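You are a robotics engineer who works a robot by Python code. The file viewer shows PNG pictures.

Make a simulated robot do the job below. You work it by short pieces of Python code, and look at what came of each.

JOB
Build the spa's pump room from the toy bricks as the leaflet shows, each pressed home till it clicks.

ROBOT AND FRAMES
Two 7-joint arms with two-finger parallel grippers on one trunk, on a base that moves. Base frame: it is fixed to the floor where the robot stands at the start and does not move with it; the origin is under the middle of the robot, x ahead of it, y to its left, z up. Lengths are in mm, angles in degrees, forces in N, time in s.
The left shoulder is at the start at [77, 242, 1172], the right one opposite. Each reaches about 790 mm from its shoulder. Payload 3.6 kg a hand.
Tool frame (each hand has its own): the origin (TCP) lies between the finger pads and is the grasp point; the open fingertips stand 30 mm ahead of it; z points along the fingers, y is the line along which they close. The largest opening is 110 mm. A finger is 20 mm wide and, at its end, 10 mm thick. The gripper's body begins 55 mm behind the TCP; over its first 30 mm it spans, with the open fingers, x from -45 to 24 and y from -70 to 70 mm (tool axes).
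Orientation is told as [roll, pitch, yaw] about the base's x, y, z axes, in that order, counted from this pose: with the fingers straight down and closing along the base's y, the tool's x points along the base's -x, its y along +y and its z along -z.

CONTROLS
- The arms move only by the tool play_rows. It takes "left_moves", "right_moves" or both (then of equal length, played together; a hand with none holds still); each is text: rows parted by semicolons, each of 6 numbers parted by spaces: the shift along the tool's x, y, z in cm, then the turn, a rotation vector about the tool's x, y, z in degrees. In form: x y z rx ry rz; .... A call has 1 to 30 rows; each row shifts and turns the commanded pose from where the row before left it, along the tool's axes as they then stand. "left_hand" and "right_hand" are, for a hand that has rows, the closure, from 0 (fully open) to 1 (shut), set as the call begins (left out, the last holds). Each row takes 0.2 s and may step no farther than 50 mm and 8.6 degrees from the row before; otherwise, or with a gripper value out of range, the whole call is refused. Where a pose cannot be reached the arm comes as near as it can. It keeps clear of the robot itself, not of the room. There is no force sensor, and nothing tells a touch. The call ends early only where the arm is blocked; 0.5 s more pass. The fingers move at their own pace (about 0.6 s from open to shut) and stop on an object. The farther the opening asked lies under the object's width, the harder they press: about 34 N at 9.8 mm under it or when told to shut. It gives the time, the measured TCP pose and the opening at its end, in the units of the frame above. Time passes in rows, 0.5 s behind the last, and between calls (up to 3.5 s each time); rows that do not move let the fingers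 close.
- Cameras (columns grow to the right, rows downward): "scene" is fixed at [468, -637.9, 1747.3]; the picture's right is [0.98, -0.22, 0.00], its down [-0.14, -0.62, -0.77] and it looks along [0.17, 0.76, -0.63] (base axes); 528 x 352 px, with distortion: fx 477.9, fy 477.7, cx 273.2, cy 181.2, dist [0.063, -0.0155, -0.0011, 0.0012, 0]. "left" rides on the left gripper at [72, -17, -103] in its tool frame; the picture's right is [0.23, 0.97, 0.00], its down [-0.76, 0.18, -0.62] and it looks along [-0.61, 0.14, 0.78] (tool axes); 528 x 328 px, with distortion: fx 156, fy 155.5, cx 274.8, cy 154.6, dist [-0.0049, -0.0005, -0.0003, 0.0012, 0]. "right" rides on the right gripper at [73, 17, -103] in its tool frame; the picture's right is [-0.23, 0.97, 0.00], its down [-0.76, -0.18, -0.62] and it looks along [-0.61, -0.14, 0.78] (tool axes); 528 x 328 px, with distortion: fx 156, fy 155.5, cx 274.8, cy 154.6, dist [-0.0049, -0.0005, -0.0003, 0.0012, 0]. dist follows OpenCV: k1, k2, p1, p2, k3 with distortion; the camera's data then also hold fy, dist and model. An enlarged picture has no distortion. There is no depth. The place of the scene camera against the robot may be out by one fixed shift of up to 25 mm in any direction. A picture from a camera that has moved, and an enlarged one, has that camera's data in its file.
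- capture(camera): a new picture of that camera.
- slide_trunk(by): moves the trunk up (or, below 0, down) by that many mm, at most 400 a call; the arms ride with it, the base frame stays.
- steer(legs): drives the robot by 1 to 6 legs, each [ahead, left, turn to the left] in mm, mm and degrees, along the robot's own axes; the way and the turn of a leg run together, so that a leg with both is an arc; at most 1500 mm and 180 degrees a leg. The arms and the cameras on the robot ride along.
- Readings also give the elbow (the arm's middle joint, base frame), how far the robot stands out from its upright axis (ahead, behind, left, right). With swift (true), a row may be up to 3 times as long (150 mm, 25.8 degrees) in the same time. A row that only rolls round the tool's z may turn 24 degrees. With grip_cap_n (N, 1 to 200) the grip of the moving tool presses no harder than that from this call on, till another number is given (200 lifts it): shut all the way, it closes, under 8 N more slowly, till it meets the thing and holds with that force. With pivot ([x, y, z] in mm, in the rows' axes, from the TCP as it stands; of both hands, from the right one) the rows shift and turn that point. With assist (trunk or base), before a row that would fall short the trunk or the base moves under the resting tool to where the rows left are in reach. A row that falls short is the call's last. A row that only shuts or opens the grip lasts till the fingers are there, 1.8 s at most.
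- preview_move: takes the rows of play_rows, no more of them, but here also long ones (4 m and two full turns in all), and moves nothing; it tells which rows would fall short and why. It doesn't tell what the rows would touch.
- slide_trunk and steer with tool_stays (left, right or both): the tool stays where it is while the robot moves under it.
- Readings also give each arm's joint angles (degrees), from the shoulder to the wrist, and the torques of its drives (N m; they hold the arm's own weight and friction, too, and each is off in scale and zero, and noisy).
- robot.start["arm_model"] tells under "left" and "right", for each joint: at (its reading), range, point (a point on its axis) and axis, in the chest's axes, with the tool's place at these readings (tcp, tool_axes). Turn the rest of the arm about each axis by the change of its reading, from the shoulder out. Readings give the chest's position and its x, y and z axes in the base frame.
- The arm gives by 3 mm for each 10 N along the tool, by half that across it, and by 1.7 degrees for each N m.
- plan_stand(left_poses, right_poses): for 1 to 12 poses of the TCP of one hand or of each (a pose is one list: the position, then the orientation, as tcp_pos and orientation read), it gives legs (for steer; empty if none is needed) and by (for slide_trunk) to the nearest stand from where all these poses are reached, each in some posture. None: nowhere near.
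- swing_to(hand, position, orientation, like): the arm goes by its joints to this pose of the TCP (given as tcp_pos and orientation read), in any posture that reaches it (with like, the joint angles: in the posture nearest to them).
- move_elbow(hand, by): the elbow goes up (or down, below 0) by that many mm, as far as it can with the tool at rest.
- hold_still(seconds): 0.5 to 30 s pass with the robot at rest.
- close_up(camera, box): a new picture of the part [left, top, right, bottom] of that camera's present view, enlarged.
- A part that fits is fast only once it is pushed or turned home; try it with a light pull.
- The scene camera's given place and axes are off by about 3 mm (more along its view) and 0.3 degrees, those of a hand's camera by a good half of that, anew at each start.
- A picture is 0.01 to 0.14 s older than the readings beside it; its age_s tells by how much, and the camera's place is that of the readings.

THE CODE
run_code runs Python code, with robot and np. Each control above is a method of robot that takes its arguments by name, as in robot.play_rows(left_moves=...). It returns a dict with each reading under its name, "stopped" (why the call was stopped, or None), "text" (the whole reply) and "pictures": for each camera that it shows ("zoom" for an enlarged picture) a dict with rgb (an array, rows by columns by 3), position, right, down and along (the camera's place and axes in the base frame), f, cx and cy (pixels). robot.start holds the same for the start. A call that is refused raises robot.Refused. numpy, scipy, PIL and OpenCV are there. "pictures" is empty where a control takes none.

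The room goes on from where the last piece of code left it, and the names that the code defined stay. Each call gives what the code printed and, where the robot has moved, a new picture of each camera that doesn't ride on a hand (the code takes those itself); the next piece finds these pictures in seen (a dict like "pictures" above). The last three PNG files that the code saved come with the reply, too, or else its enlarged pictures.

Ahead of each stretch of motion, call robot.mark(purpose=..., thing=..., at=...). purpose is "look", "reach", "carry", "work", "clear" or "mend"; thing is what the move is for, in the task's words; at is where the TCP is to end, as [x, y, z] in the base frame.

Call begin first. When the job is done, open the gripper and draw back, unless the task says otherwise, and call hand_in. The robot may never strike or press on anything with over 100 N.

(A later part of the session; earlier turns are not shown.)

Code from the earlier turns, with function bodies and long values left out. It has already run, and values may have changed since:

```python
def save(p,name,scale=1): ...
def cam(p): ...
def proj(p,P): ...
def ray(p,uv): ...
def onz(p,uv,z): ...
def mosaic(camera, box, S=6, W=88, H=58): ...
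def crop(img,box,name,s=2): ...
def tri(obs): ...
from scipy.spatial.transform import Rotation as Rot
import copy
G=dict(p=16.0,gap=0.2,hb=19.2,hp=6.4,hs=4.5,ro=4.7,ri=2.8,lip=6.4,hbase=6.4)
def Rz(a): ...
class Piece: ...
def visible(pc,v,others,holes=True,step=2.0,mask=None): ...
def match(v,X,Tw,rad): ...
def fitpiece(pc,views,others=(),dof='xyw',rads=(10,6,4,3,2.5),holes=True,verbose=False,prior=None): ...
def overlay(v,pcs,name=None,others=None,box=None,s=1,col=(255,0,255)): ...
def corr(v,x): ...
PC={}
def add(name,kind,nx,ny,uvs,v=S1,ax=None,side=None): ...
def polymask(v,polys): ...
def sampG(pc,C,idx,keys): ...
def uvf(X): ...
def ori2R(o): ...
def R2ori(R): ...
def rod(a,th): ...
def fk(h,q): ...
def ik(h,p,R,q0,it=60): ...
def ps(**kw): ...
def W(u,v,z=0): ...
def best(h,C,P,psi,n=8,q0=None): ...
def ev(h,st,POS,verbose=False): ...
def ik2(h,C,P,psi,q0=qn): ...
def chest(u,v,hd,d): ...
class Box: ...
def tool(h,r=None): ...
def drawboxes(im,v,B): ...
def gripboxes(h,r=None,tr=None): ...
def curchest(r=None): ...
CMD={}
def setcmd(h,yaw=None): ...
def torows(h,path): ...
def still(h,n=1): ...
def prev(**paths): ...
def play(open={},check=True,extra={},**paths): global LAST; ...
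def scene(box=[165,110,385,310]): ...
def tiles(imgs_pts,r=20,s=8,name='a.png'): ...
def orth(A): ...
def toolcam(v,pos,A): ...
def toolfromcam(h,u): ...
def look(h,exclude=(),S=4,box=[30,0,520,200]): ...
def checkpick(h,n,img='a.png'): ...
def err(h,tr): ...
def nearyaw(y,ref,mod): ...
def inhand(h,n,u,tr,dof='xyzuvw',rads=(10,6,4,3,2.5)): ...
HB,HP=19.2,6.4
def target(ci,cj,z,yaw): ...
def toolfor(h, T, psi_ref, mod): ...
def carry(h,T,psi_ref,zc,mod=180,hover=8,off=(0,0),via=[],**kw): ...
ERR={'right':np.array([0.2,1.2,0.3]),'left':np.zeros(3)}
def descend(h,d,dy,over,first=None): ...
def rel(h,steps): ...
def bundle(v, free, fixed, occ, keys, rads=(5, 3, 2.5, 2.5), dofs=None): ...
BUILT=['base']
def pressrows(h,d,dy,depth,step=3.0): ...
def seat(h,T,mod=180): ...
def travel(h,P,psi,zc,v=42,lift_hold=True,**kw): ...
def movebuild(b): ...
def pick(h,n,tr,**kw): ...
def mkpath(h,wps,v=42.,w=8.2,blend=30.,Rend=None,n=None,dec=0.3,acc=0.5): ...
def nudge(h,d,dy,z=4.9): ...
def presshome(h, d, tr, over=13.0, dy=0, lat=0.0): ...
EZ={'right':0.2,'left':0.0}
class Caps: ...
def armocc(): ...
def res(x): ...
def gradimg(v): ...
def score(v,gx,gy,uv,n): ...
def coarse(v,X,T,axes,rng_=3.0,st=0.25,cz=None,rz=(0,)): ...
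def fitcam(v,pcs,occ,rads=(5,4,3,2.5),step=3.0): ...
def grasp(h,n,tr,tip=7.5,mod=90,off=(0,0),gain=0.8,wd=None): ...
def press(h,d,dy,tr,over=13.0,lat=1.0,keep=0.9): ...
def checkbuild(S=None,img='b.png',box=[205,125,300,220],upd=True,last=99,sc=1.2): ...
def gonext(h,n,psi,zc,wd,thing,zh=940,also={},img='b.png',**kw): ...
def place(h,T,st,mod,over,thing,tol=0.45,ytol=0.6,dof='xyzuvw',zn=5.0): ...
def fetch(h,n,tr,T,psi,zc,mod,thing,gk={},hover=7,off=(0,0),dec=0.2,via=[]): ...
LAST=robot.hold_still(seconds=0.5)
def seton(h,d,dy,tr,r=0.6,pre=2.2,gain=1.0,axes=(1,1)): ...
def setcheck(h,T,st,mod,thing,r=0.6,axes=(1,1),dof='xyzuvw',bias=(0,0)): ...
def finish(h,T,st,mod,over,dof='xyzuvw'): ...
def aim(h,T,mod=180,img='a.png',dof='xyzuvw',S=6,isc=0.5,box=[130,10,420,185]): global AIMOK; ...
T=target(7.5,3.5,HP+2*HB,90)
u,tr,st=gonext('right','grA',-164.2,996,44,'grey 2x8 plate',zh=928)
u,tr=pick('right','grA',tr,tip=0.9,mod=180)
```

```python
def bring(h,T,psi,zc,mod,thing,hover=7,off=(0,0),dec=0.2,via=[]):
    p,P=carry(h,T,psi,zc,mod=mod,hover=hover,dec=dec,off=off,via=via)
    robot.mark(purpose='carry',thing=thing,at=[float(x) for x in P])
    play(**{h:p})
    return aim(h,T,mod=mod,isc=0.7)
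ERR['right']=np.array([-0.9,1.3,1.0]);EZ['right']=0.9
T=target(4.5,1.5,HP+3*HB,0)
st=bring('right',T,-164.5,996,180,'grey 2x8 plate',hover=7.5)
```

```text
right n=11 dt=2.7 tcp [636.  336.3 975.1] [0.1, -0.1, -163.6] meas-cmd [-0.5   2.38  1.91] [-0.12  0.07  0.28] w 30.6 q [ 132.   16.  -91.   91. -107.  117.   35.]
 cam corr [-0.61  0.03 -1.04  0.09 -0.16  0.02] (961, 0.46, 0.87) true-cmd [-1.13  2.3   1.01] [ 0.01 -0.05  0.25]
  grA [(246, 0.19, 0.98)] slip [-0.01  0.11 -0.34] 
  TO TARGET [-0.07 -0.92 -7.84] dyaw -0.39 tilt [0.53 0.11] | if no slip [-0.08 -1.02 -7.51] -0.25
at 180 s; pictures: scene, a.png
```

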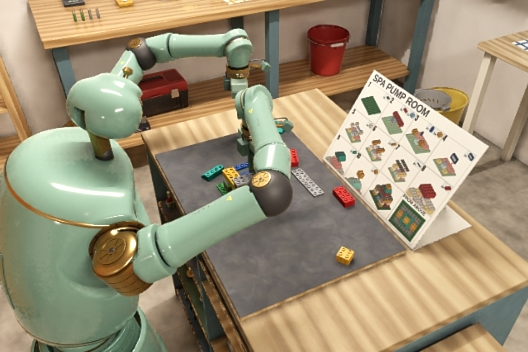

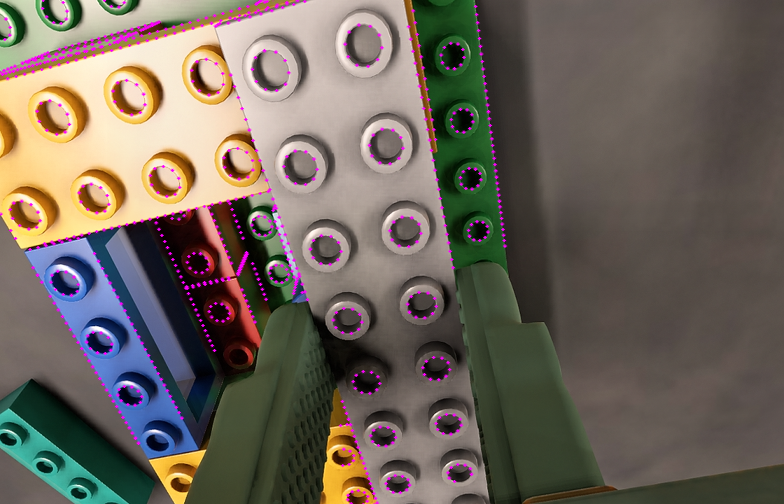

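```python
st=setcheck('right',T,st,180,'grey 2x8 plate',r=0.6)
```

```text
right n=9 dt=1.9 tcp [636.4 335.1 970.6] [-0.1, 0.0, -164.2] meas-cmd [-0.29  2.08  3.45] [ 0.1   0.03 -0.  ] w 30.6 q [ 132.   17.  -91.   92. -107.  116.   36.]
 cam corr [-1.63 -0.49 -1.17  0.18 -0.1   0.08] (900, 0.39, 0.86) true-cmd [-1.42  2.15  2.43] [ 0.17 -0.02  0.11]
  grA [(271, 0.24, 0.93)] slip [ 0.01  0.13 -0.35] 
  TO TARGET [ 0.28  0.   -3.25] dyaw 0.1 tilt [0.51 0.06] | if no slip [ 0.29 -0.12 -2.9 ] 0.2
at 182 s; pictures: scene, a.png
```

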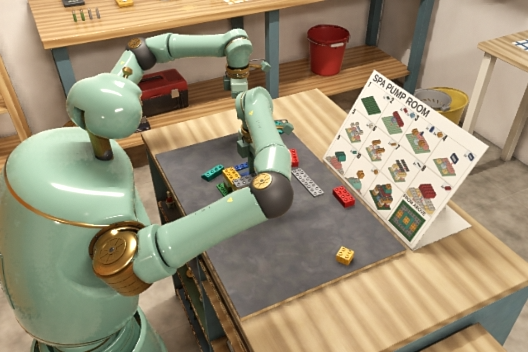

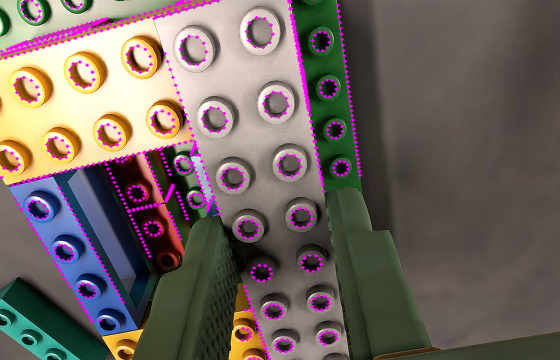

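```python
st=finish('right',T,st,180,13.5)
```

```text
right n=8 dt=1.9 tcp [635.9 336.7 966. ] [-0.1, 0.1, -164.2] meas-cmd [-0.79  3.68  1.47] [ 0.12 -0.07 -0.  ] w 30.6 q [ 131.   17.  -91.   92. -108.  116.   36.]
 cam corr [-3.48  1.27 -0.98  0.25 -0.32 -0.04] (810, 0.42, 0.89) true-cmd [-1.53  2.17  1.16] [ 0.26 -0.32  0.11]
  grA [(270, 0.3, 0.93)] slip [ 0.02  0.22 -0.59] 
  TO TARGET [0.21 0.04 0.41] dyaw 0.09 tilt [-0.21 -0.11] | if no slip [ 0.23 -0.19  1.  ] 0.2
SEATED
at 184 s; pictures: scene, a.png
```

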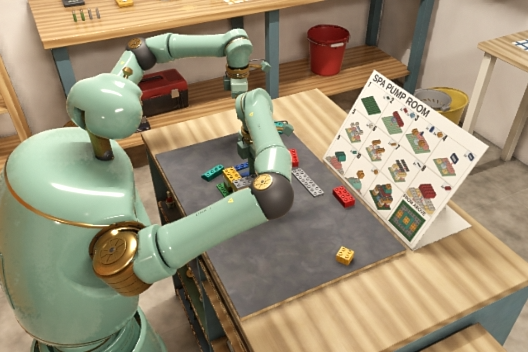

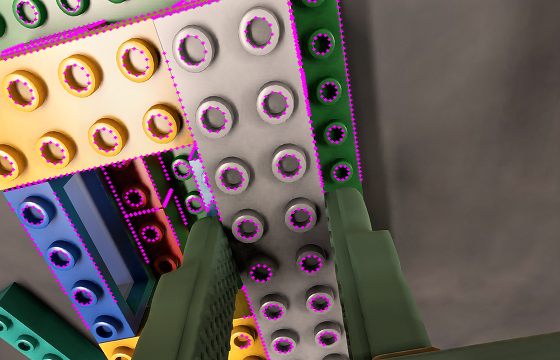

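```python
seat('right',T)
u,tr,st=gonext('right','grB',-74.2,1000,44,'grey 2x8 plate',zh=928,blend=20)
```

```text
right n=17 dt=4.2 tcp [786.1 366.1 928.7] [0.0, -0.3, -74.0] meas-cmd [-0.88  3.09  0.7 ] [-0.29 -0.08  0.2 ] w 43.4 q [ 128.   -1. -108.   43. -102.  112.  -87.]
  y6B dz 0.0 None
  grA dz 0.0 None
cam corr [ 0.15  0.78 -1.28  0.04  0.13  0.17] (1026, 0.3, 0.96) | tool [785.99 365.69 928.25] [ -0.04  -0.26 -73.9 ] true-cmd [-0.99  2.68  0.25] [-0.26 -0.03  0.3 ]
grB [(396, 0.1, 0.96)] moved [-0.42  1.16  0.  ] -0.0 in tool [ 0.14 -0.33 56.82]
at 188 s; pictures: scene, b.png, a.png
```

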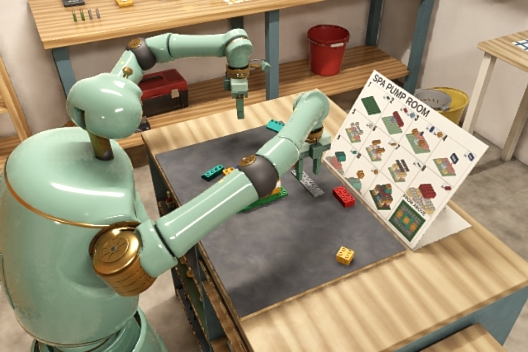

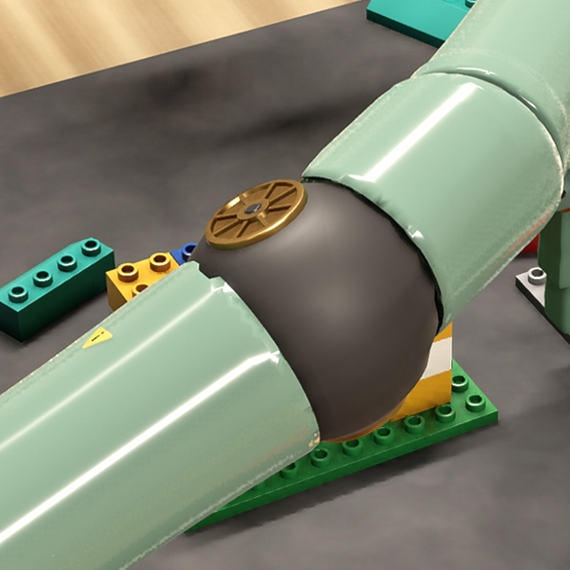

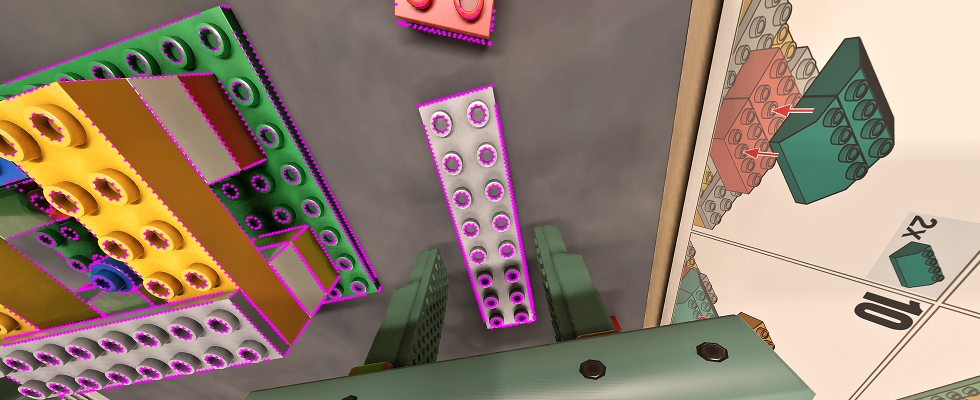

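```python
u,tr=pick('right','grB',tr,tip=0.9,mod=180)
assert LAST['right_width']>25
ERR['right']=np.array([-1.2,2.2,1.0])
T=target(4.5,5.5,HP+3*HB,0)
st=bring('right',T,-164.5,1000,180,'grey 2x8 plate',hover=7.5)
```

```text
right n=4 dt=1.2 tcp [785.6 366.3 903.8] [0.0, -0.1, -74.6] meas-cmd [-0.86  2.97  1.67] [-0.1  -0.03 -0.12] w 43.4 q [ 125.   -0. -107.   45. -102.  109.  -83.]
right n=1 dt=0.8 tcp [785.3 366.4 904. ] [-0.1, -0.1, -74.6] meas-cmd [-1.16  3.07  1.87] [-0.12  0.07 -0.12] w 30.8 q [ 125.   -0. -107.   45. -102.  109.  -83.]
cam corr [-0.69  0.45 -0.9  -0.   -0.16  0.17] (682, 0.31, 0.92) | tool [785.68 366.25 903.62] [ -0.07  -0.24 -74.46] true-cmd [-0.79  2.92  1.48] [-0.25  0.    0.02]
grB xyw [(275, 0.48, 0.78)] world [785.74 365.21 871.43] [  0.     0.   -74.33] in tool [-0.88 -0.18 32.19] [0.07 0.24 0.13]
right n=17 dt=4.0 tcp [619.4 397.2 976.5] [0.1, -0.2, -164.1] meas-cmd [-0.51  2.43  2.38] [-0.15  0.17  0.17] w 30.8 q [ 130.    5.  -91.   82. -108.  116.   37.]
 cam corr [-0.83  0.57 -0.24  0.17 -0.17  0.07] (957, 0.33, 0.92) true-cmd [-1.17  2.32  1.1 ] [-0.04  0.05  0.23]
  grB [(272, 0.2, 0.99)] slip [ 0.06  0.15 -0.34] 
  TO TARGET [-0.08  0.06 -7.95] dyaw -0.25 tilt [ 0.02 -0.17] | if no slip [-0.03 -0.09 -7.61] -0.23
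at 194 s; pictures: scene, a.png
```

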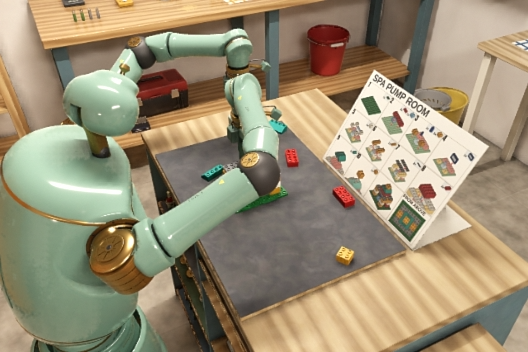

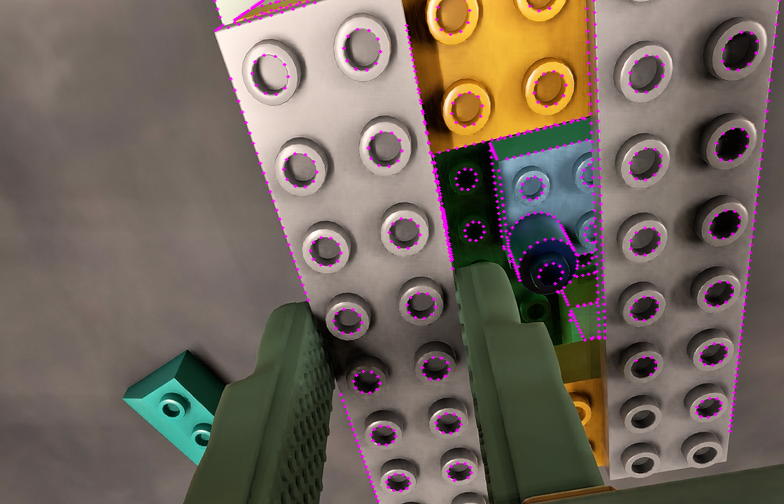

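```python
st=setcheck('right',T,st,180,'grey 2x8 plate',r=0.55)
st=finish('right',T,st,180,16)
```

```text
right n=9 dt=1.9 tcp [620.  396.9 971. ] [0.1, -0.1, -164.5] meas-cmd [0.19 2.09 2.92] [-0.12  0.07 -0.03] w 30.8 q [ 130.    5.  -91.   82. -108.  115.   38.]
 cam corr [-2.58  0.11 -1.62  0.02 -0.13  0.31] (922, 0.36, 0.91) true-cmd [-1.45  2.31  2.39] [-0.09  0.06  0.22]
  grB [(273, 0.2, 0.98)] slip [ 0.06  0.15 -0.33] 
  TO TARGET [ 0.29 -0.04 -3.17] dyaw -0.03 tilt [-0.02 -0.13] | if no slip [ 0.34 -0.19 -2.85] -0.01
right n=9 dt=2.2 tcp [621.2 398.  967.6] [0.0, -0.1, -164.6] meas-cmd [1.39 3.19 2.11] [-0.03  0.1  -0.13] w 30.8 q [ 130.    5.  -91.   82. -108.  115.   38.]
 cam corr [-3.92 -0.08 -0.9   0.38 -0.47  0.28] (813, 0.36, 0.92) true-cmd [-1.58  2.06 -0.16] [ 0.32 -0.28  0.21]
  grB [(244, 0.15, 0.99)] slip [ 0.01  0.04 -2.23] 
  TO TARGET [ 0.29 -0.11  0.07] dyaw -0.03 tilt [ 1.72 -0.05] | if no slip [ 0.28 -0.16  2.29] -0.0
SEATED
at 198 s; pictures: scene, a.png
```

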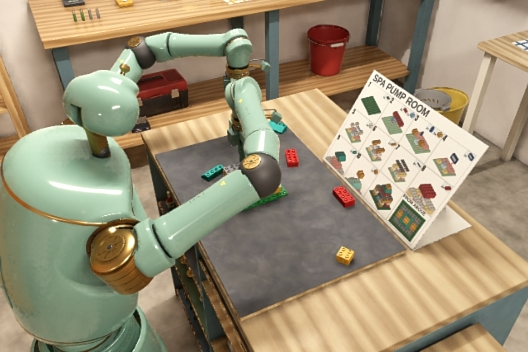

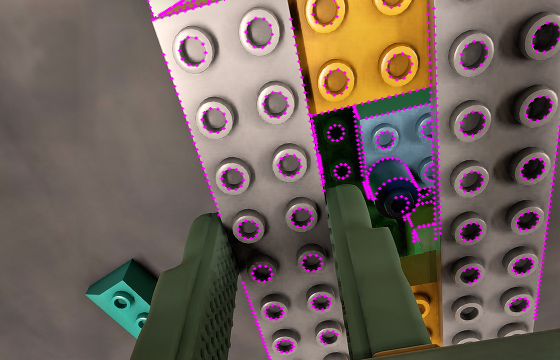

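```python
robot.mark(purpose='clear',thing='grey 2x8 plate',at=[float(x) for x in CMD['right'][0]+[0,0,20]])
Tg=T;seat('right',T)
play(right=still('right',1)+mkpath('right',[(CMD['right'][0]+[0,0,20],CMD['right'][2])],v=15),open={'right':42})
def inspect_(h,names,dof='xyzuvw',img='a.png',box=[110,0,440,185]):
    v=mosaic(h,box,S=6,W=88,H=54);tr=toolfromcam(h,v);occ=list(PC.values())+gripboxes(h,tr=tr)
    u,x,st=fitcam(v,[PC[k] for k in BUILT if k not in names],occ,rads=(6,5,4,3,3),step=2);tr=toolfromcam(h,u);print(' cam corr',x,st,'true-cmd',err(h,tr)[0])
    B=PC['base'].R;out={}
    for n in names:
        cands=[]
        for dz in (0,0.5,1.0):
            c=copy.copy(PC[n]);c.t=c.t+[0,0,dz];s=fitpiece(c,[u],[o for o in occ if o is not PC[n]],dof=dof,rads=(4,3,3,3));cands.append((s[0][2]*s[0][0]**.3-s[0][1]*.3,s,c))
        _,s,c=max(cands,key=lambda a:a[0]);out[n]=c
        print(' ',n,s,'offset',B.T@(c.t-PC[n].t),'tilt',(np.degrees(np.cross([0,0,1],c.R[:,2]))@B)[:2],'dyaw',round(c.yaw-PC[n].yaw,2))
    if img: overlay(u,[PC[k] for k in BUILT],img,others=occ,s=0.6)
    return u,tr,out
u,tr,out=inspect_('right',['grB','grA'])
```

```text
right n=5 dt=1.5 tcp [619.9 396.6 987.9] [0.0, -0.1, -164.6] meas-cmd [0.09 1.79 2.41] [-0.03  0.1  -0.13] w 41.9 q [ 132.    5.  -91.   80. -107.  117.   36.]
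 cam corr [-2.23  0.9  -0.97  0.16 -0.15  0.27] (882, 0.31, 0.9) true-cmd [-1.2   2.26  1.72]
  grB [(330, 0.22, 0.99)] offset [-0.04  0.15  0.56] tilt [ 2.06 -0.1 ] dyaw 0.02
  grA [(274, 0.24, 0.99)] offset [-0.01  0.03  0.06] tilt [ 0.31 -0.14] dyaw 0.02
at 200 s; pictures: scene, a.png
```

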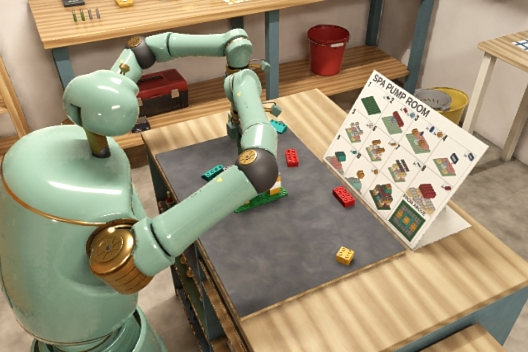

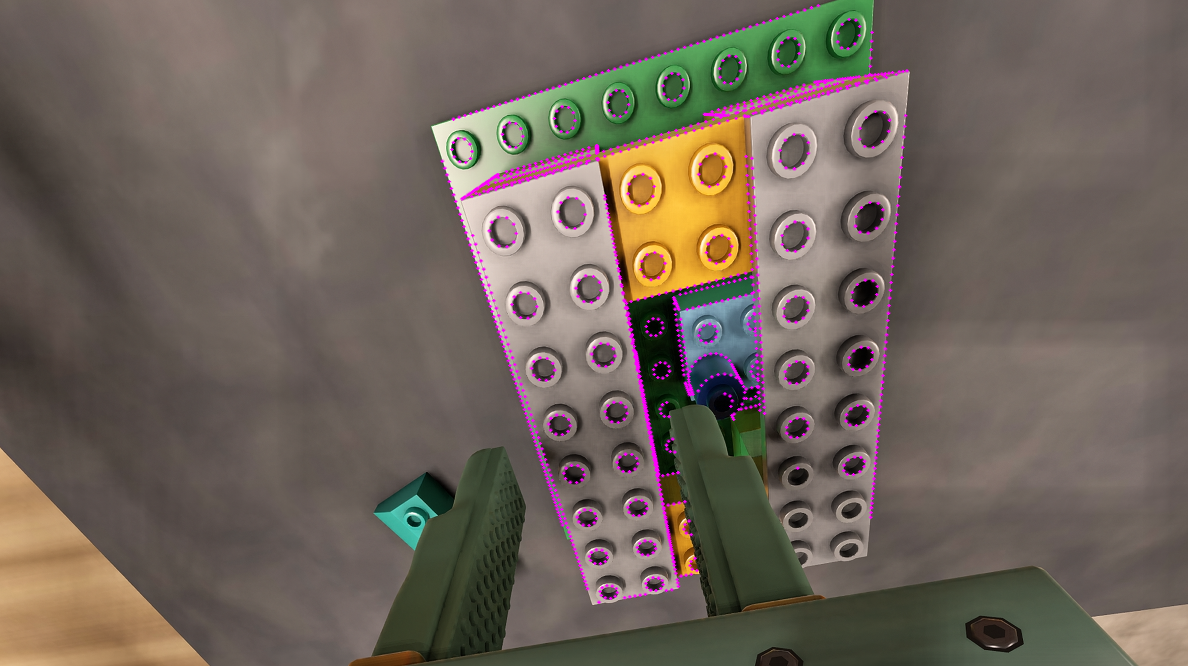

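```python
e,_=err('right',tr)
Pp=target(4.5,5.97,HP+3*HB+G['hp']+G['hs']+30,0)[0]-e*[1,1,0.7];y=CMD['right'][2];R=CMD['right'][1]
robot.mark(purpose='work',thing='grey 2x8 plate',at=[float(x) for x in Pp])
p0=CMD['right'][0];a=np.array([Pp[0],Pp[1],Pp[2]+8])
rows=[((p0+a)/2,R,y),(a,R,y),(a,R,y),(a,R,y)]+[(Pp+[0,0,z],R,y) for z in (4,1.5,-1,-5,-9,-13,-16.5,-16.5,-16.5,-9,-1,6,12)]
play(right=rows,open={'right':0})
u,tr,out=inspect_('right',['grB','grA'])
```

```text
right n=17 dt=3.8 tcp [616.3 404.5 989.8] [0.0, -0.1, -164.6] meas-cmd [-0.66  2.62  3.33] [-0.03  0.1  -0.13] w 0.0 q [ 132.    3.  -91.   79. -106.  117.   36.]
 cam corr [-2.1   1.12 -1.97  0.13 -0.17  0.34] (909, 0.3, 0.96) true-cmd [-1.5   2.53  1.89]
  grB [(173, 0.19, 0.97)] offset [-0.16 -0.04  0.48] tilt [-0.26  0.76] dyaw 0.01
  grA [(396, 0.22, 0.98)] offset [-0.02 -0.    0.01] tilt [ 0.33 -0.11] dyaw -0.02
at 204 s; pictures: scene, a.png
```

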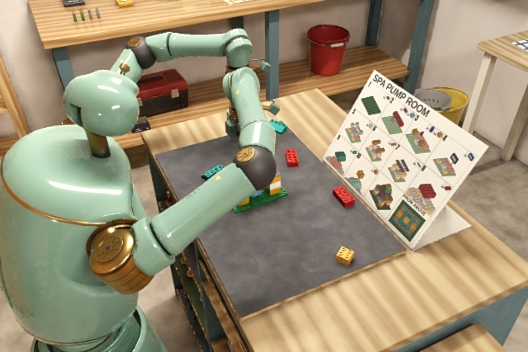

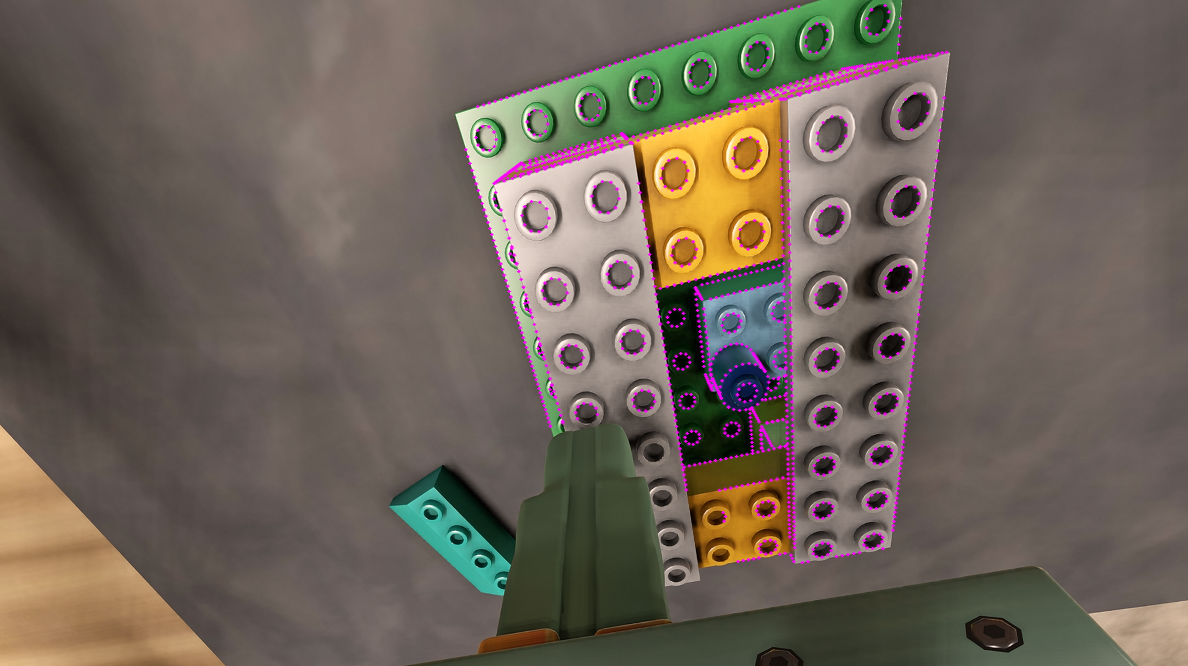

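```python
u['mask']=polymask(u,[np.array([(552,432),(595,420),(628,430),(632,478),(648,480),(672,620),(680,666),(475,666),(497,635),(522,495),(543,488)])/0.6,np.array([(0,760),(480,655),(1030,563),(1188,666),(1188,800),(0,800)])/0.6])
occ=[o for o in PC.values() if o is not PC['grB']];B=PC['base'].R
for dz,ty in((0,0),(0.5,0.76),(0.3,0.3)):
    c=copy.copy(PC['grB']);c.t=c.t+[0,0,dz];c.R=Rot.from_rotvec(np.radians(ty)*B[:,1]).as_matrix()@c.R
    s=fitpiece(c,[u],occ,dof='xyzuvw',rads=(4,3,3,3));print(s,'offset',B.T@(c.t-PC['grB'].t),'tilt',(np.degrees(np.cross([0,0,1],c.R[:,2]))@B)[:2])
S=scene([212,140,272,200]);save(S,'b.png',3)
overlay(u,[PC['grB'],PC['grA'],PC['y6A']],'a.png',others=list(PC.values()),box=[950,650,1600,1050],s=2);
```

```text
[(241, 0.16, 0.99)] offset [-0.04 -0.04  0.1 ] tilt [-0.18 -0.01]
[(241, 0.16, 0.99)] offset [-0.04 -0.04  0.1 ] tilt [-0.18 -0.01]
[(241, 0.16, 0.99)] offset [-0.04 -0.04  0.1 ] tilt [-0.18 -0.01]
at 204 s; pictures: b.png, a.png
```

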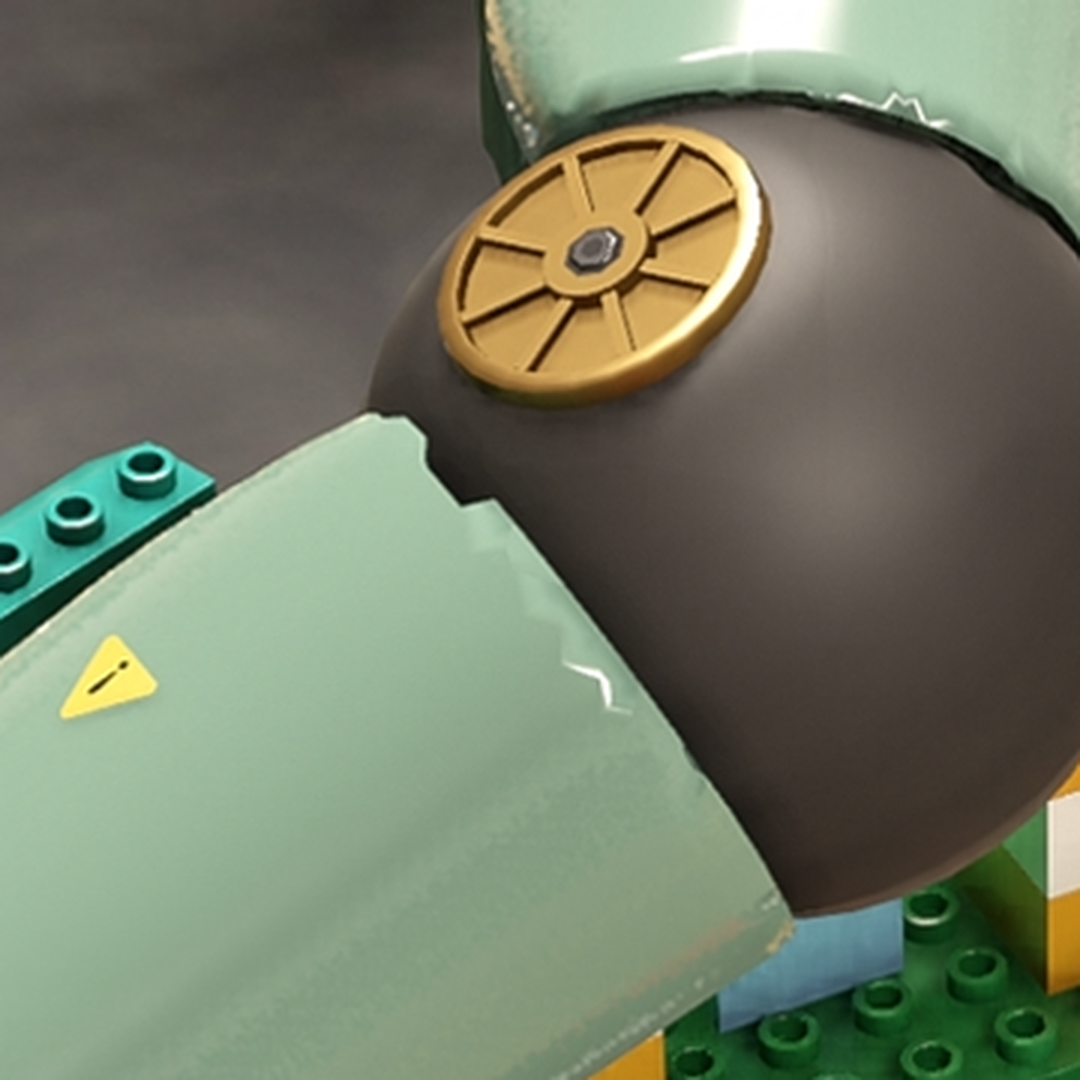

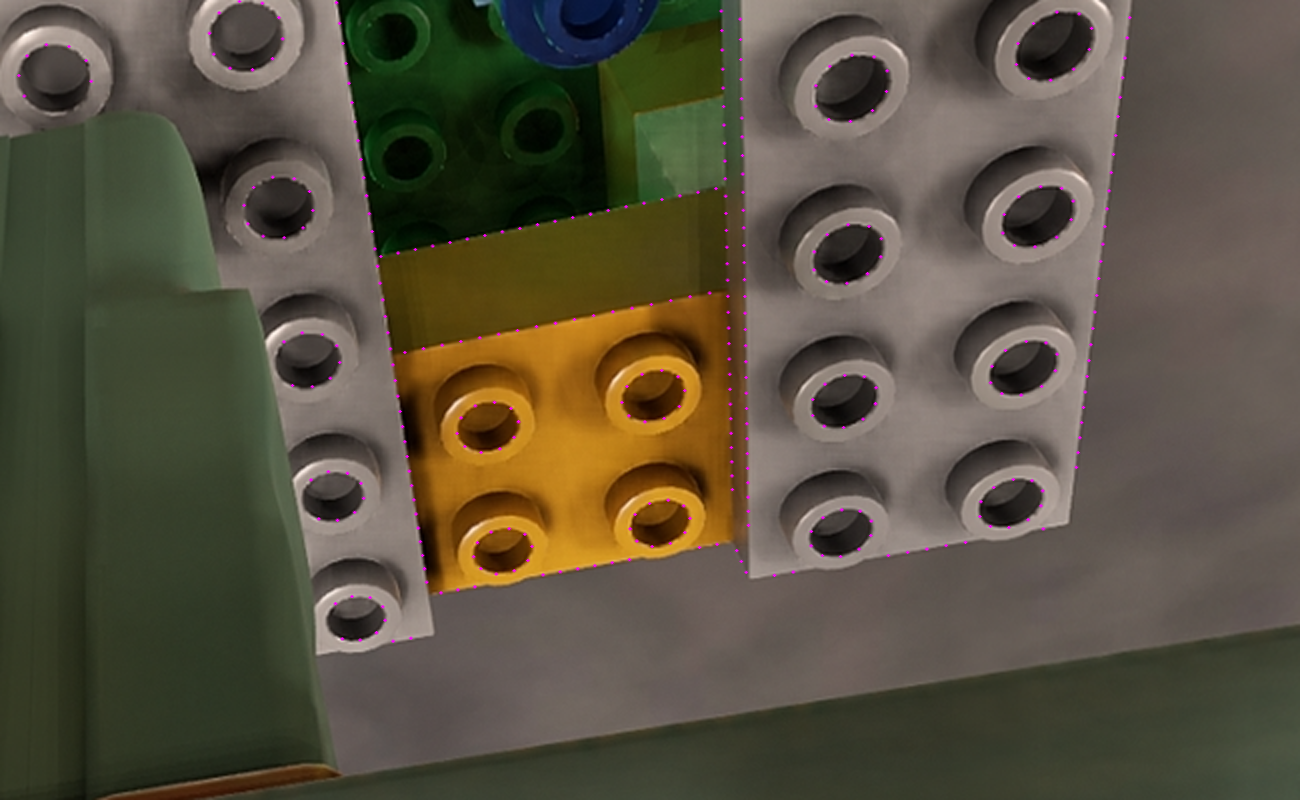

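```python
pc=PC['redC']
robot.mark(purpose='reach',thing='red 2x4 brick',at=[*pc.t[:2],909])
old={h:tool(h)[0] for h in CMD};pose0=np.array(LAST['robot x, y, heading'])
LAST=robot.steer(legs=[[30,0,0]]);print(LAST['stopped'],LAST['robot x, y, heading'],LAST['stands out'])
dp=np.r_[np.array(LAST['robot x, y, heading'][:2])-pose0[:2],0];dh=LAST['robot x, y, heading'][2]-pose0[2]
for h in CMD:
    c=np.r_[pose0[:2],0];CMD[h]=[c+dp+Rz(dh)@(CMD[h][0]-c),Rz(dh)@CMD[h][1],CMD[h][2]+dh];print(h,tool(h)[0]-CMD[h][0])
P=np.array([*(pc.t-ERR['right'])[:2],940]);p0=CMD['right'][0]
p=mkpath('right',[(p0+[0,0,8],CMD['right'][2]),([*(p0+(P-p0)*0.55)[:2],992],None),([P[0],P[1],962],pc.yaw),(P,pc.yaw)],blend=20)
print(prev(right=p),len(p))
```

```text
None [152.6, 244.5, 14.3] [699.0, 283.0, 494.0, 302.0]
right [0.33 0.36 2.33]
left [ 1.51 -1.22  1.9 ]
every row is in reach 14
at 205 s; pictures: scene
```

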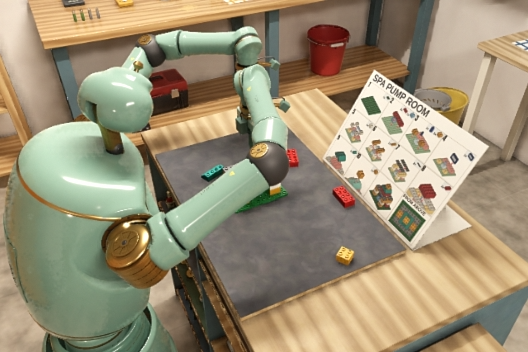

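```python
p=mkpath('right',[([*(p0+(P-p0)*0.5)[:2],992],None),([P[0],P[1],962],pc.yaw),(P,pc.yaw)],blend=20)
play(right=p,open={'right':44})
checkbuild(last=3,sc=1.0)
u,tr,st=checkpick('right','redC')
```

```text
right n=14 dt=3.3 tcp [865.6 273.3 941.6] [-0.2, -0.1, -78.0] meas-cmd [0.63 0.33 1.6 ] [-0.14  0.17 -0.34] w 43.8 q [ 128.   10. -111.   43. -102.  113.  -95.]
build moved [ 0.92 -0.65 -0.24] 320 0.99
  y6B dz 0.0 None
  grA dz 0.0 None
  grB dz -0.0 [(258, 0.24, 0.98)]
cam corr [ 0.7  -1.6  -1.49  0.24 -0.12  0.08] (275, 0.24, 0.97) | tool [865.67 272.47 941.63] [ -0.27   0.04 -77.9 ] true-cmd [ 0.7  -0.51  1.63] [-0.01  0.27 -0.25]
redC [(245, 0.27, 0.96)] moved [0.62 0.01 0.  ] -0.04 in tool [ 2.87 -0.35 70.21]
at 208 s; pictures: scene, b.png, a.png
```

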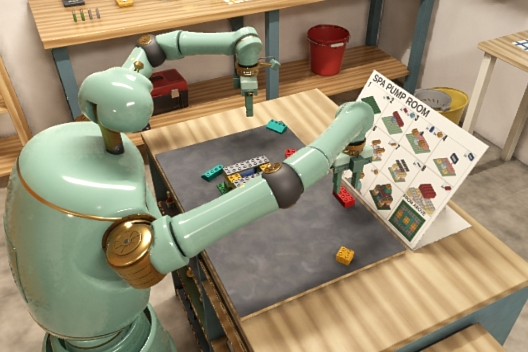

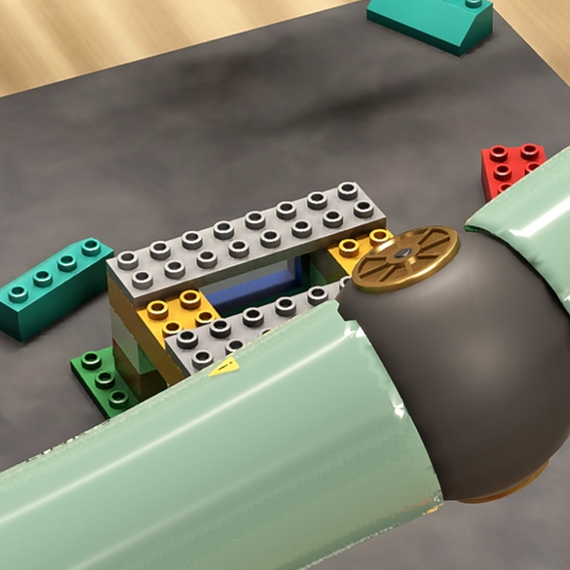

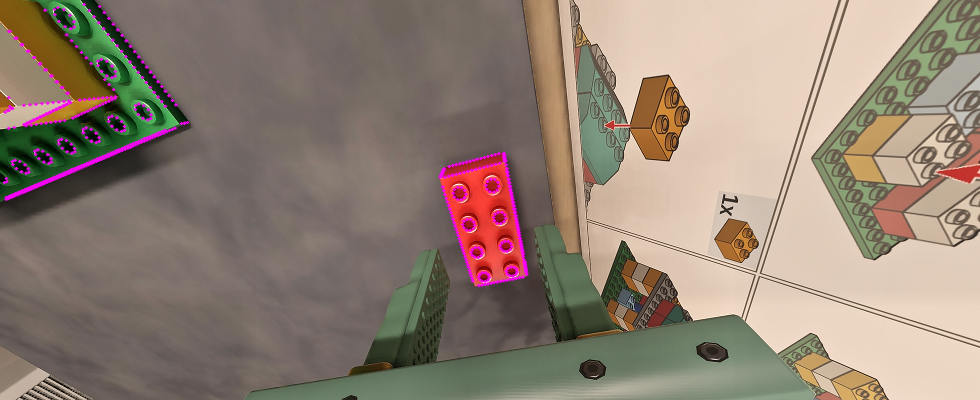

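```python
ERR['right']=np.array([0.3,-0.5,1.2]);EZ['right']=1.1
Z4=2*HP+3*HB
T=target(3.5,3.5,Z4,90)
u,tr=pick('right','redC',tr,mod=180)
assert LAST['right_width']>25
P,psi=toolfor('right',T,-74.5,180);P=P-ERR['right'];p0=CMD['right'][0]
p=mkpath('right',[(p0+[0,0,55],CMD['right'][2]),([*(p0+(P-p0)*0.45)[:2],1008],None),([P[0],P[1],1008],psi),(P+[0,0,7],psi)],blend=25,dec=0.2)
robot.mark(purpose='carry',thing='red 2x4 brick',at=[float(x) for x in P])
play(right=p)
st=aim('right',T,isc=0.7)
```

```text
right n=5 dt=1.3 tcp [865.1 277.4 909.7] [-0.2, -0.1, -78.0] meas-cmd [1.27 1.81 2.08] [-0.14  0.17 -0.5 ] w 43.8 q [ 125.   11. -110.   46. -102.  108.  -90.]
right n=1 dt=1.0 tcp [865.2 277.1 909.8] [-0.3, -0.1, -77.6] meas-cmd [1.37 1.51 2.18] [-0.16  0.27 -0.1 ] w 30.7 q [ 125.   11. -110.   46. -102.  109.  -91.]
cam corr [ 0.64 -1.41 -0.65  0.04 -0.03 -0.09] (128, 0.23, 0.95) | tool [864.32 275.41 909.71] [ -0.39  -0.12 -77.61] true-cmd [ 0.49 -0.18  2.09] [-0.2   0.36 -0.11]
redC xyw [(174, 0.44, 0.83)] world [864.08 274.79 871.43] [  0.     0.   -77.78] in tool [-0.47 -0.11 38.28] [ 0.39  0.12 -0.17]
right n=12 dt=3.0 tcp [612.  363.3 988.5] [-0.2, -0.2, -74.5] meas-cmd [0.26 1.15 2.58] [-0.25  0.14 -0.29] w 30.7 q [ 135.   12.  -92.   96. -100.  111.  -44.]
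 cam corr [ 0.74 -0.79 -1.15  0.1   0.02  0.14] (1388, 0.32, 0.91) true-cmd [0.4  0.74 2.4 ] [-0.2   0.03 -0.25]
  redC [(174, 0.35, 0.95)] slip [ 0.02 -0.01 -0.4 ] 
  TO TARGET [-0.36 -1.06 -8.6 ] dyaw 0.2 tilt [-0.07  0.18] | if no slip [-0.37 -1.04 -8.2 ] 0.25
at 214 s; pictures: scene, a.png
```

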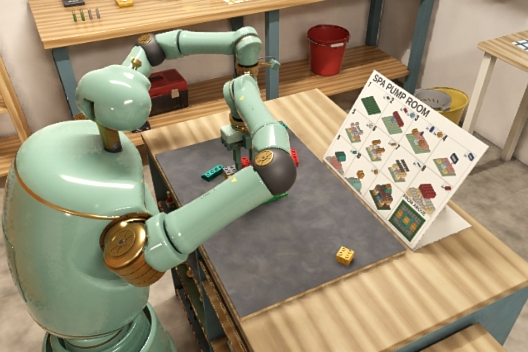

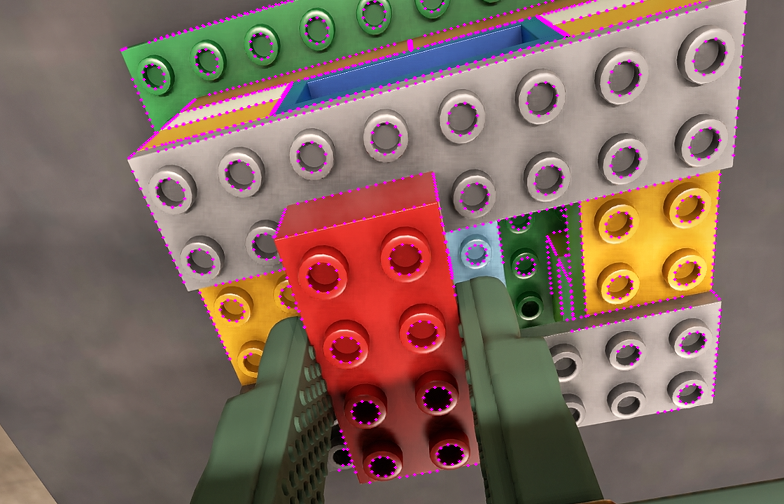

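```python
EZ['right']=2.1
st=setcheck('right',T,st,180,'red 2x4 brick',r=0.6)
st=finish('right',T,st,180,11)
```

```text
right n=9 dt=2.1 tcp [611.7 362.1 984. ] [-0.3, -0.3, -74.5] meas-cmd [0.01 1.07 4.68] [-0.37  0.21 -0.45] w 30.7 q [ 134.   12.  -92.   96. -101.  111.  -44.]
 cam corr [-0.46 -1.58 -1.37  0.12 -0.02  0.2 ] (1373, 0.33, 0.91) true-cmd [0.38 0.44 3.26] [-0.28  0.12 -0.27]
  redC [(175, 0.38, 0.95)] slip [ 0.06  0.05 -0.43] 
  TO TARGET [ 0.1   0.27 -2.9 ] dyaw 0.02 tilt [-0.08  0.11] | if no slip [ 0.15  0.34 -2.46] 0.11
right n=8 dt=1.8 tcp [612.9 362.4 980.2] [-0.1, -0.1, -74.6] meas-cmd [1.21 1.37 3.52] [-0.12  0.07 -0.55] w 30.7 q [ 134.   13.  -92.   97. -101.  110.  -43.]
 cam corr [-0.95 -0.56 -0.77 -0.02 -0.08  0.16] (1381, 0.35, 0.91) true-cmd [0.3  0.36 2.39] [-0.11 -0.03 -0.31]
  redC [(175, 0.34, 0.95)] slip [ 0.07  0.06 -0.5 ] 
  TO TARGET [0.06 0.23 0.54] dyaw 0.07 tilt [ 0.08 -0.03] | if no slip [0.12 0.31 1.04] 0.15
SEATED
at 218 s; pictures: scene, a.png
```

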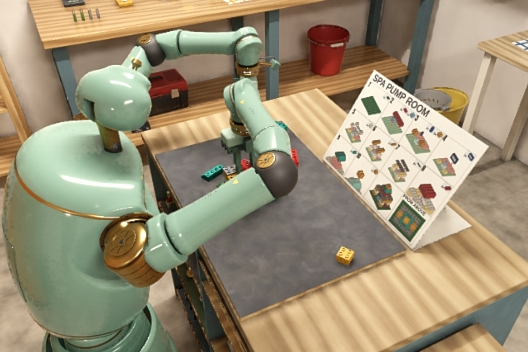

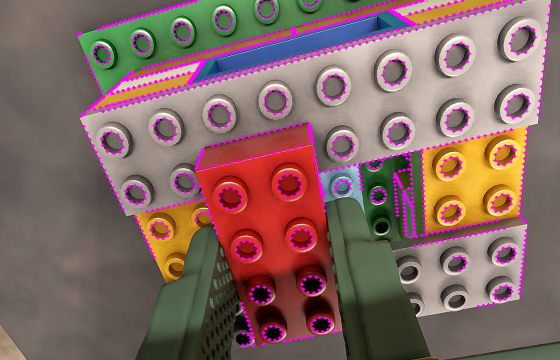

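```python
seat('right',T)
pc=PC['yelA'];pr=still('right',1)+travel('right',[*(pc.t-ERR['right'])[:2],945],-133.5,1015)
ERR['left']=np.array([0.2,-0.8,0.3])
pc=PC['redD'];P=np.array([*(pc.t-ERR['left'])[:2],940])
pl=still('left',7)+mkpath('left',[([P[0],P[1],975],pc.yaw+270),(P,pc.yaw+270)],v=34,blend=20)
robot.mark(purpose='reach',thing='red 2x4 brick',at=[*pc.t[:2],909])
play(left=pl,right=pr,open={'right':44,'left':78})
checkbuild(last=3,sc=1.0)
u,tr,st=checkpick('left','redD')
```

```text
left n=16 dt=3.8 tcp [771.3 475.8 939. ] [0.0, -0.2, 173.2] meas-cmd [ 1.51 -2.26 -1.  ] [ 0.02  0.2  -0.06] w 78.3 q [ 126.    9. -103.   56. -106.  112.  -12.]
right n=16 dt=3.8 tcp [794.7  71.2 947.9] [0.1, -0.1, -133.6] meas-cmd [-1.  -0.1  2.9] [-0.14 -0.   -0.1 ] w 44.4 q [ 135.   52. -108.   90. -112.  115.  -34.]
build moved [-0.02  0.19 -0.14] 2304 0.98
  grA dz 0.06 [(339, 0.19, 0.99)]
  grB dz 0.04 [(251, 0.2, 0.98)]
  redC dz 0.07 [(230, 0.19, 0.97)]
cam corr [ 0.5  -2.14  1.13  0.14  0.08 -0.15] (256, 0.25, 0.99) | tool [770.53 475.32 939.52] [ -0.23  -0.36 173.02] true-cmd [ 0.75 -2.75 -0.48] [ 0.27  0.33 -0.23]
redD [(221, 0.28, 1.0)] moved [ 0.05 -0.12  0.  ] 0.07 in tool [-0.29 -1.49 68.1 ]
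at 221 s; pictures: scene, b.png, a.png
```

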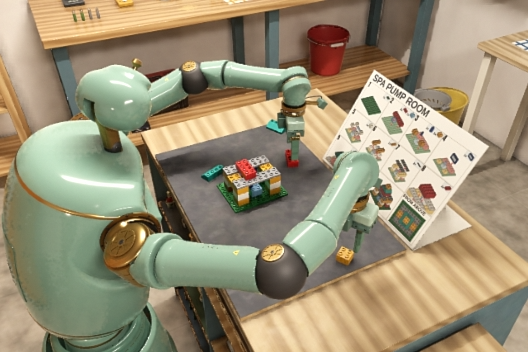

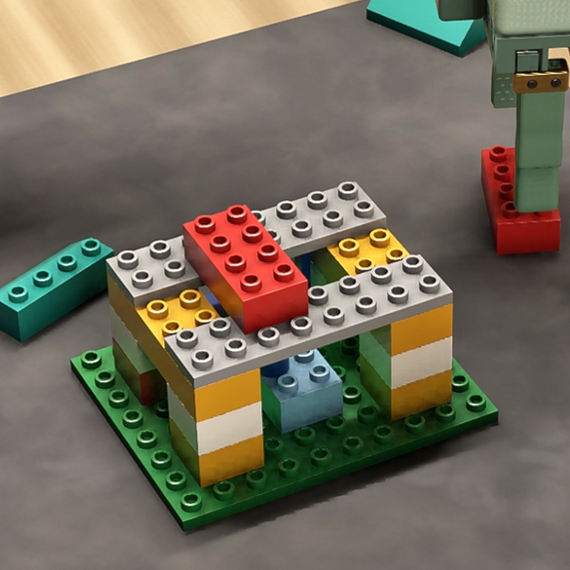

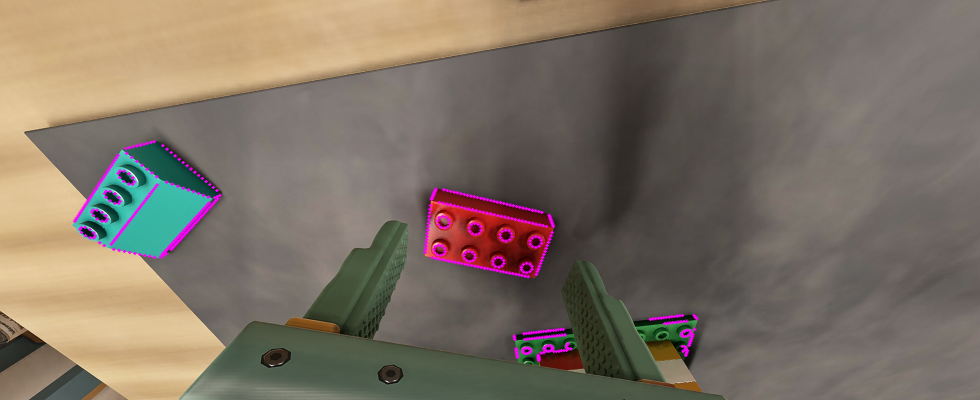

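```python
ERR['left']=np.array([0.6,-2.2,-0.2])
T=target(5.5,3.5,Z4,90)
u,tr=pick('left','redD',tr,mod=90)
assert LAST['left_width']>55
st=bring('left',T,195.5,1008,180,'red 2x4 brick',off=(3.2,0),dec=0.15)
```

```text
left n=4 dt=1.3 tcp [770.5 477.6 910.4] [0.0, -0.2, 173.2] meas-cmd [ 1.06 -1.74  1.09] [ 0.02  0.2  -0.32] w 78.3 q [ 125.   10. -103.   60. -107.  109.   -8.]
left n=1 dt=0.9 tcp [770.6 477.7 910.9] [0.0, -0.2, 173.3] meas-cmd [ 1.16 -1.64  1.59] [ 0.02  0.2  -0.22] w 62.5 q [ 125.   10. -103.   60. -106.  109.   -8.]
cam corr [ 0.09 -1.62 -0.27  0.27 -0.   -0.29] (220, 0.26, 1.0) | tool [770.06 477.37 910.17] [ -0.19  -0.39 173.03] true-cmd [ 0.62 -1.97  0.86] [ 0.24  0.36 -0.49]
redD xyw [(186, 0.39, 1.0)] world [769.39 477.44 871.43] [  0.     0.   -96.71] in tool [-0.41  0.14 38.74] [ 0.39 -0.2  90.27]
left n=11 dt=2.5 tcp [648.  372.3 986.5] [-0.3, 0.0, -164.9] meas-cmd [ 2.28 -0.94 -1.27] [ 0.29  0.08 -0.12] w 62.5 q [ 134.   12.  -92.   89. -104.  116.   40.]
 cam corr [ 0.04 -0.48  0.56  0.24 -0.04 -0.13] (1092, 0.37, 0.92) true-cmd [ 1.36 -1.71  0.05] [ 0.38  0.09 -0.28]
  redD [(187, 0.22, 1.0)] slip [-0.17 -0.03 -0.01] 
  TO TARGET [-3.9  -0.57 -7.26] dyaw 0.33 tilt [ 0.19 -0.16] | if no slip [-4.07 -0.54 -7.25] 0.28
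at 226 s; pictures: scene, a.png
```

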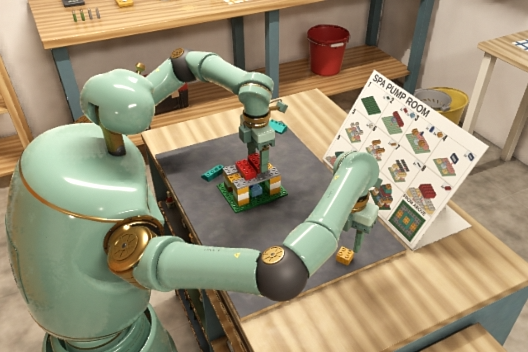

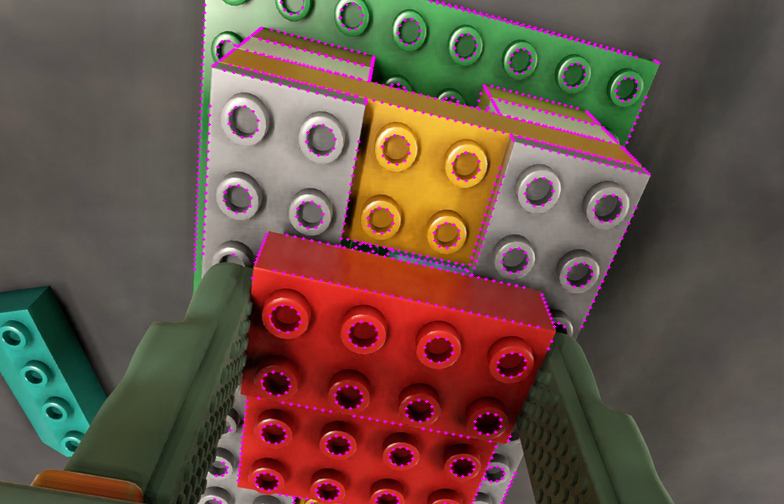

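```python
EZ['left']=0.0
st=setcheck('left',T,st,180,'red 2x4 brick',r=0.55)
st=finish('left',T,st,180,11)
```

```text
left n=9 dt=1.9 tcp [644.5 369.8 983.6] [-0.3, 0.1, -164.8] meas-cmd [ 2.38 -1.85  1.34] [ 0.32 -0.02 -0.28] w 62.5 q [ 134.   12.  -91.   90. -104.  115.   42.]
 cam corr [ 0.33  0.4   1.18  0.18 -0.06 -0.03] (1120, 0.38, 0.9) true-cmd [ 1.   -1.78  1.34] [ 0.4  -0.02 -0.32]
  redD [(187, 0.22, 1.0)] slip [-0.23  0.06  0.06] 
  TO TARGET [ 0.34  0.08 -2.97] dyaw 0.05 tilt [ 0.06 -0.24] | if no slip [ 0.11  0.02 -3.03] 0.05
left n=8 dt=1.8 tcp [644.  369.7 980.9] [-0.1, 0.0, -164.7] meas-cmd [ 1.88 -1.95  1.17] [ 0.1   0.03 -0.18] w 62.5 q [ 134.   12.  -91.   90. -104.  114.   42.]
 cam corr [-0.67 -0.06 -0.9   0.23  0.05 -0.02] (1114, 0.4, 0.9) true-cmd [ 1.   -1.65  0.37] [ 0.21 -0.06 -0.26]
  redD [(186, 0.15, 1.0)] slip [-0.3   0.08  0.19] 
  TO TARGET [0.39 0.1  0.67] dyaw -0.01 tilt [-0.12 -0.23] | if no slip [0.09 0.02 0.47] -0.01
SEATED
at 230 s; pictures: scene, a.png
```

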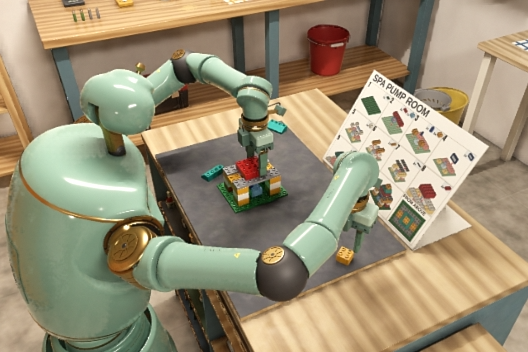

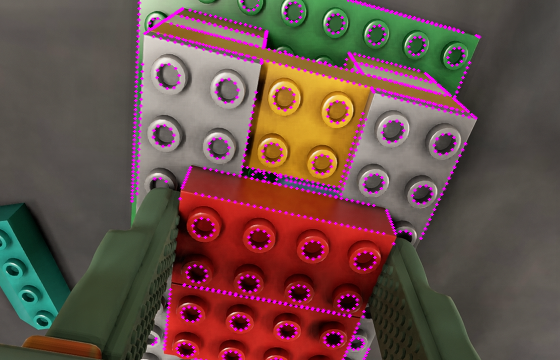

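```python
seat('left',T)
ERR['left']=np.array([0.7,-2.0,0.0])
pc=PC['tlB'];P=np.array([*(pc.t-ERR['left'])[:2],940]);p0=CMD['left'][0];psi=pc.yaw+90
p=mkpath('left',[([p0[0],p0[1],1018],CMD['left'][2]),([*(p0+(P-p0)*0.4)[:2],1012],None),([P[0],P[1],965],psi),(P,psi)],blend=22)
robot.mark(purpose='reach',thing='teal slope brick',at=[*pc.t[:2],906])
play(left=still('left',1)+p,open={'left':78})
checkbuild(last=2,sc=1.0)
u,tr,st=checkpick('left','tlB')
```

```text
left n=13 dt=3.3 tcp [766.2 657.1 941.1] [0.0, -0.1, -139.7] meas-cmd [ 2.35 -2.54  1.1 ] [-0.06  0.08 -0.13] w 78.3 q [ 128.   24. -108.   51. -108.  115.   13.]
build moved [ 0.08 -0.25 -0.17] 2316 0.97
  redC dz -0.04 [(230, 0.26, 0.98)]
  redD dz 0.08 [(190, 0.3, 0.98)]
Traceback (most recent call last):
  File "code28", line 6, in checkpick
    u,tr=look(h,exclude=[n]);pc=PC[n];o=pc.t.copy(),pc.yaw
         ~~~~^^^^^^^^^^^^^^^
  File "code27", line 13, in look
    u,x,st=fitcam(v,pcs,occ)
           ~~~~~~^^^^^^^^^^^
  File "code54", line 27, in fitcam
    X,T,K=samp(v)
          ~~~~^^^
  File "code54", line 26, in samp
    return np.concatenate(Xs),np.concatenate(Ts),np.concatenate(Ks)
           ~~~~~~~~~~~~~~^^^^
ValueError: need at least one array to concatenate
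at 233 s; pictures: scene, b.png
```

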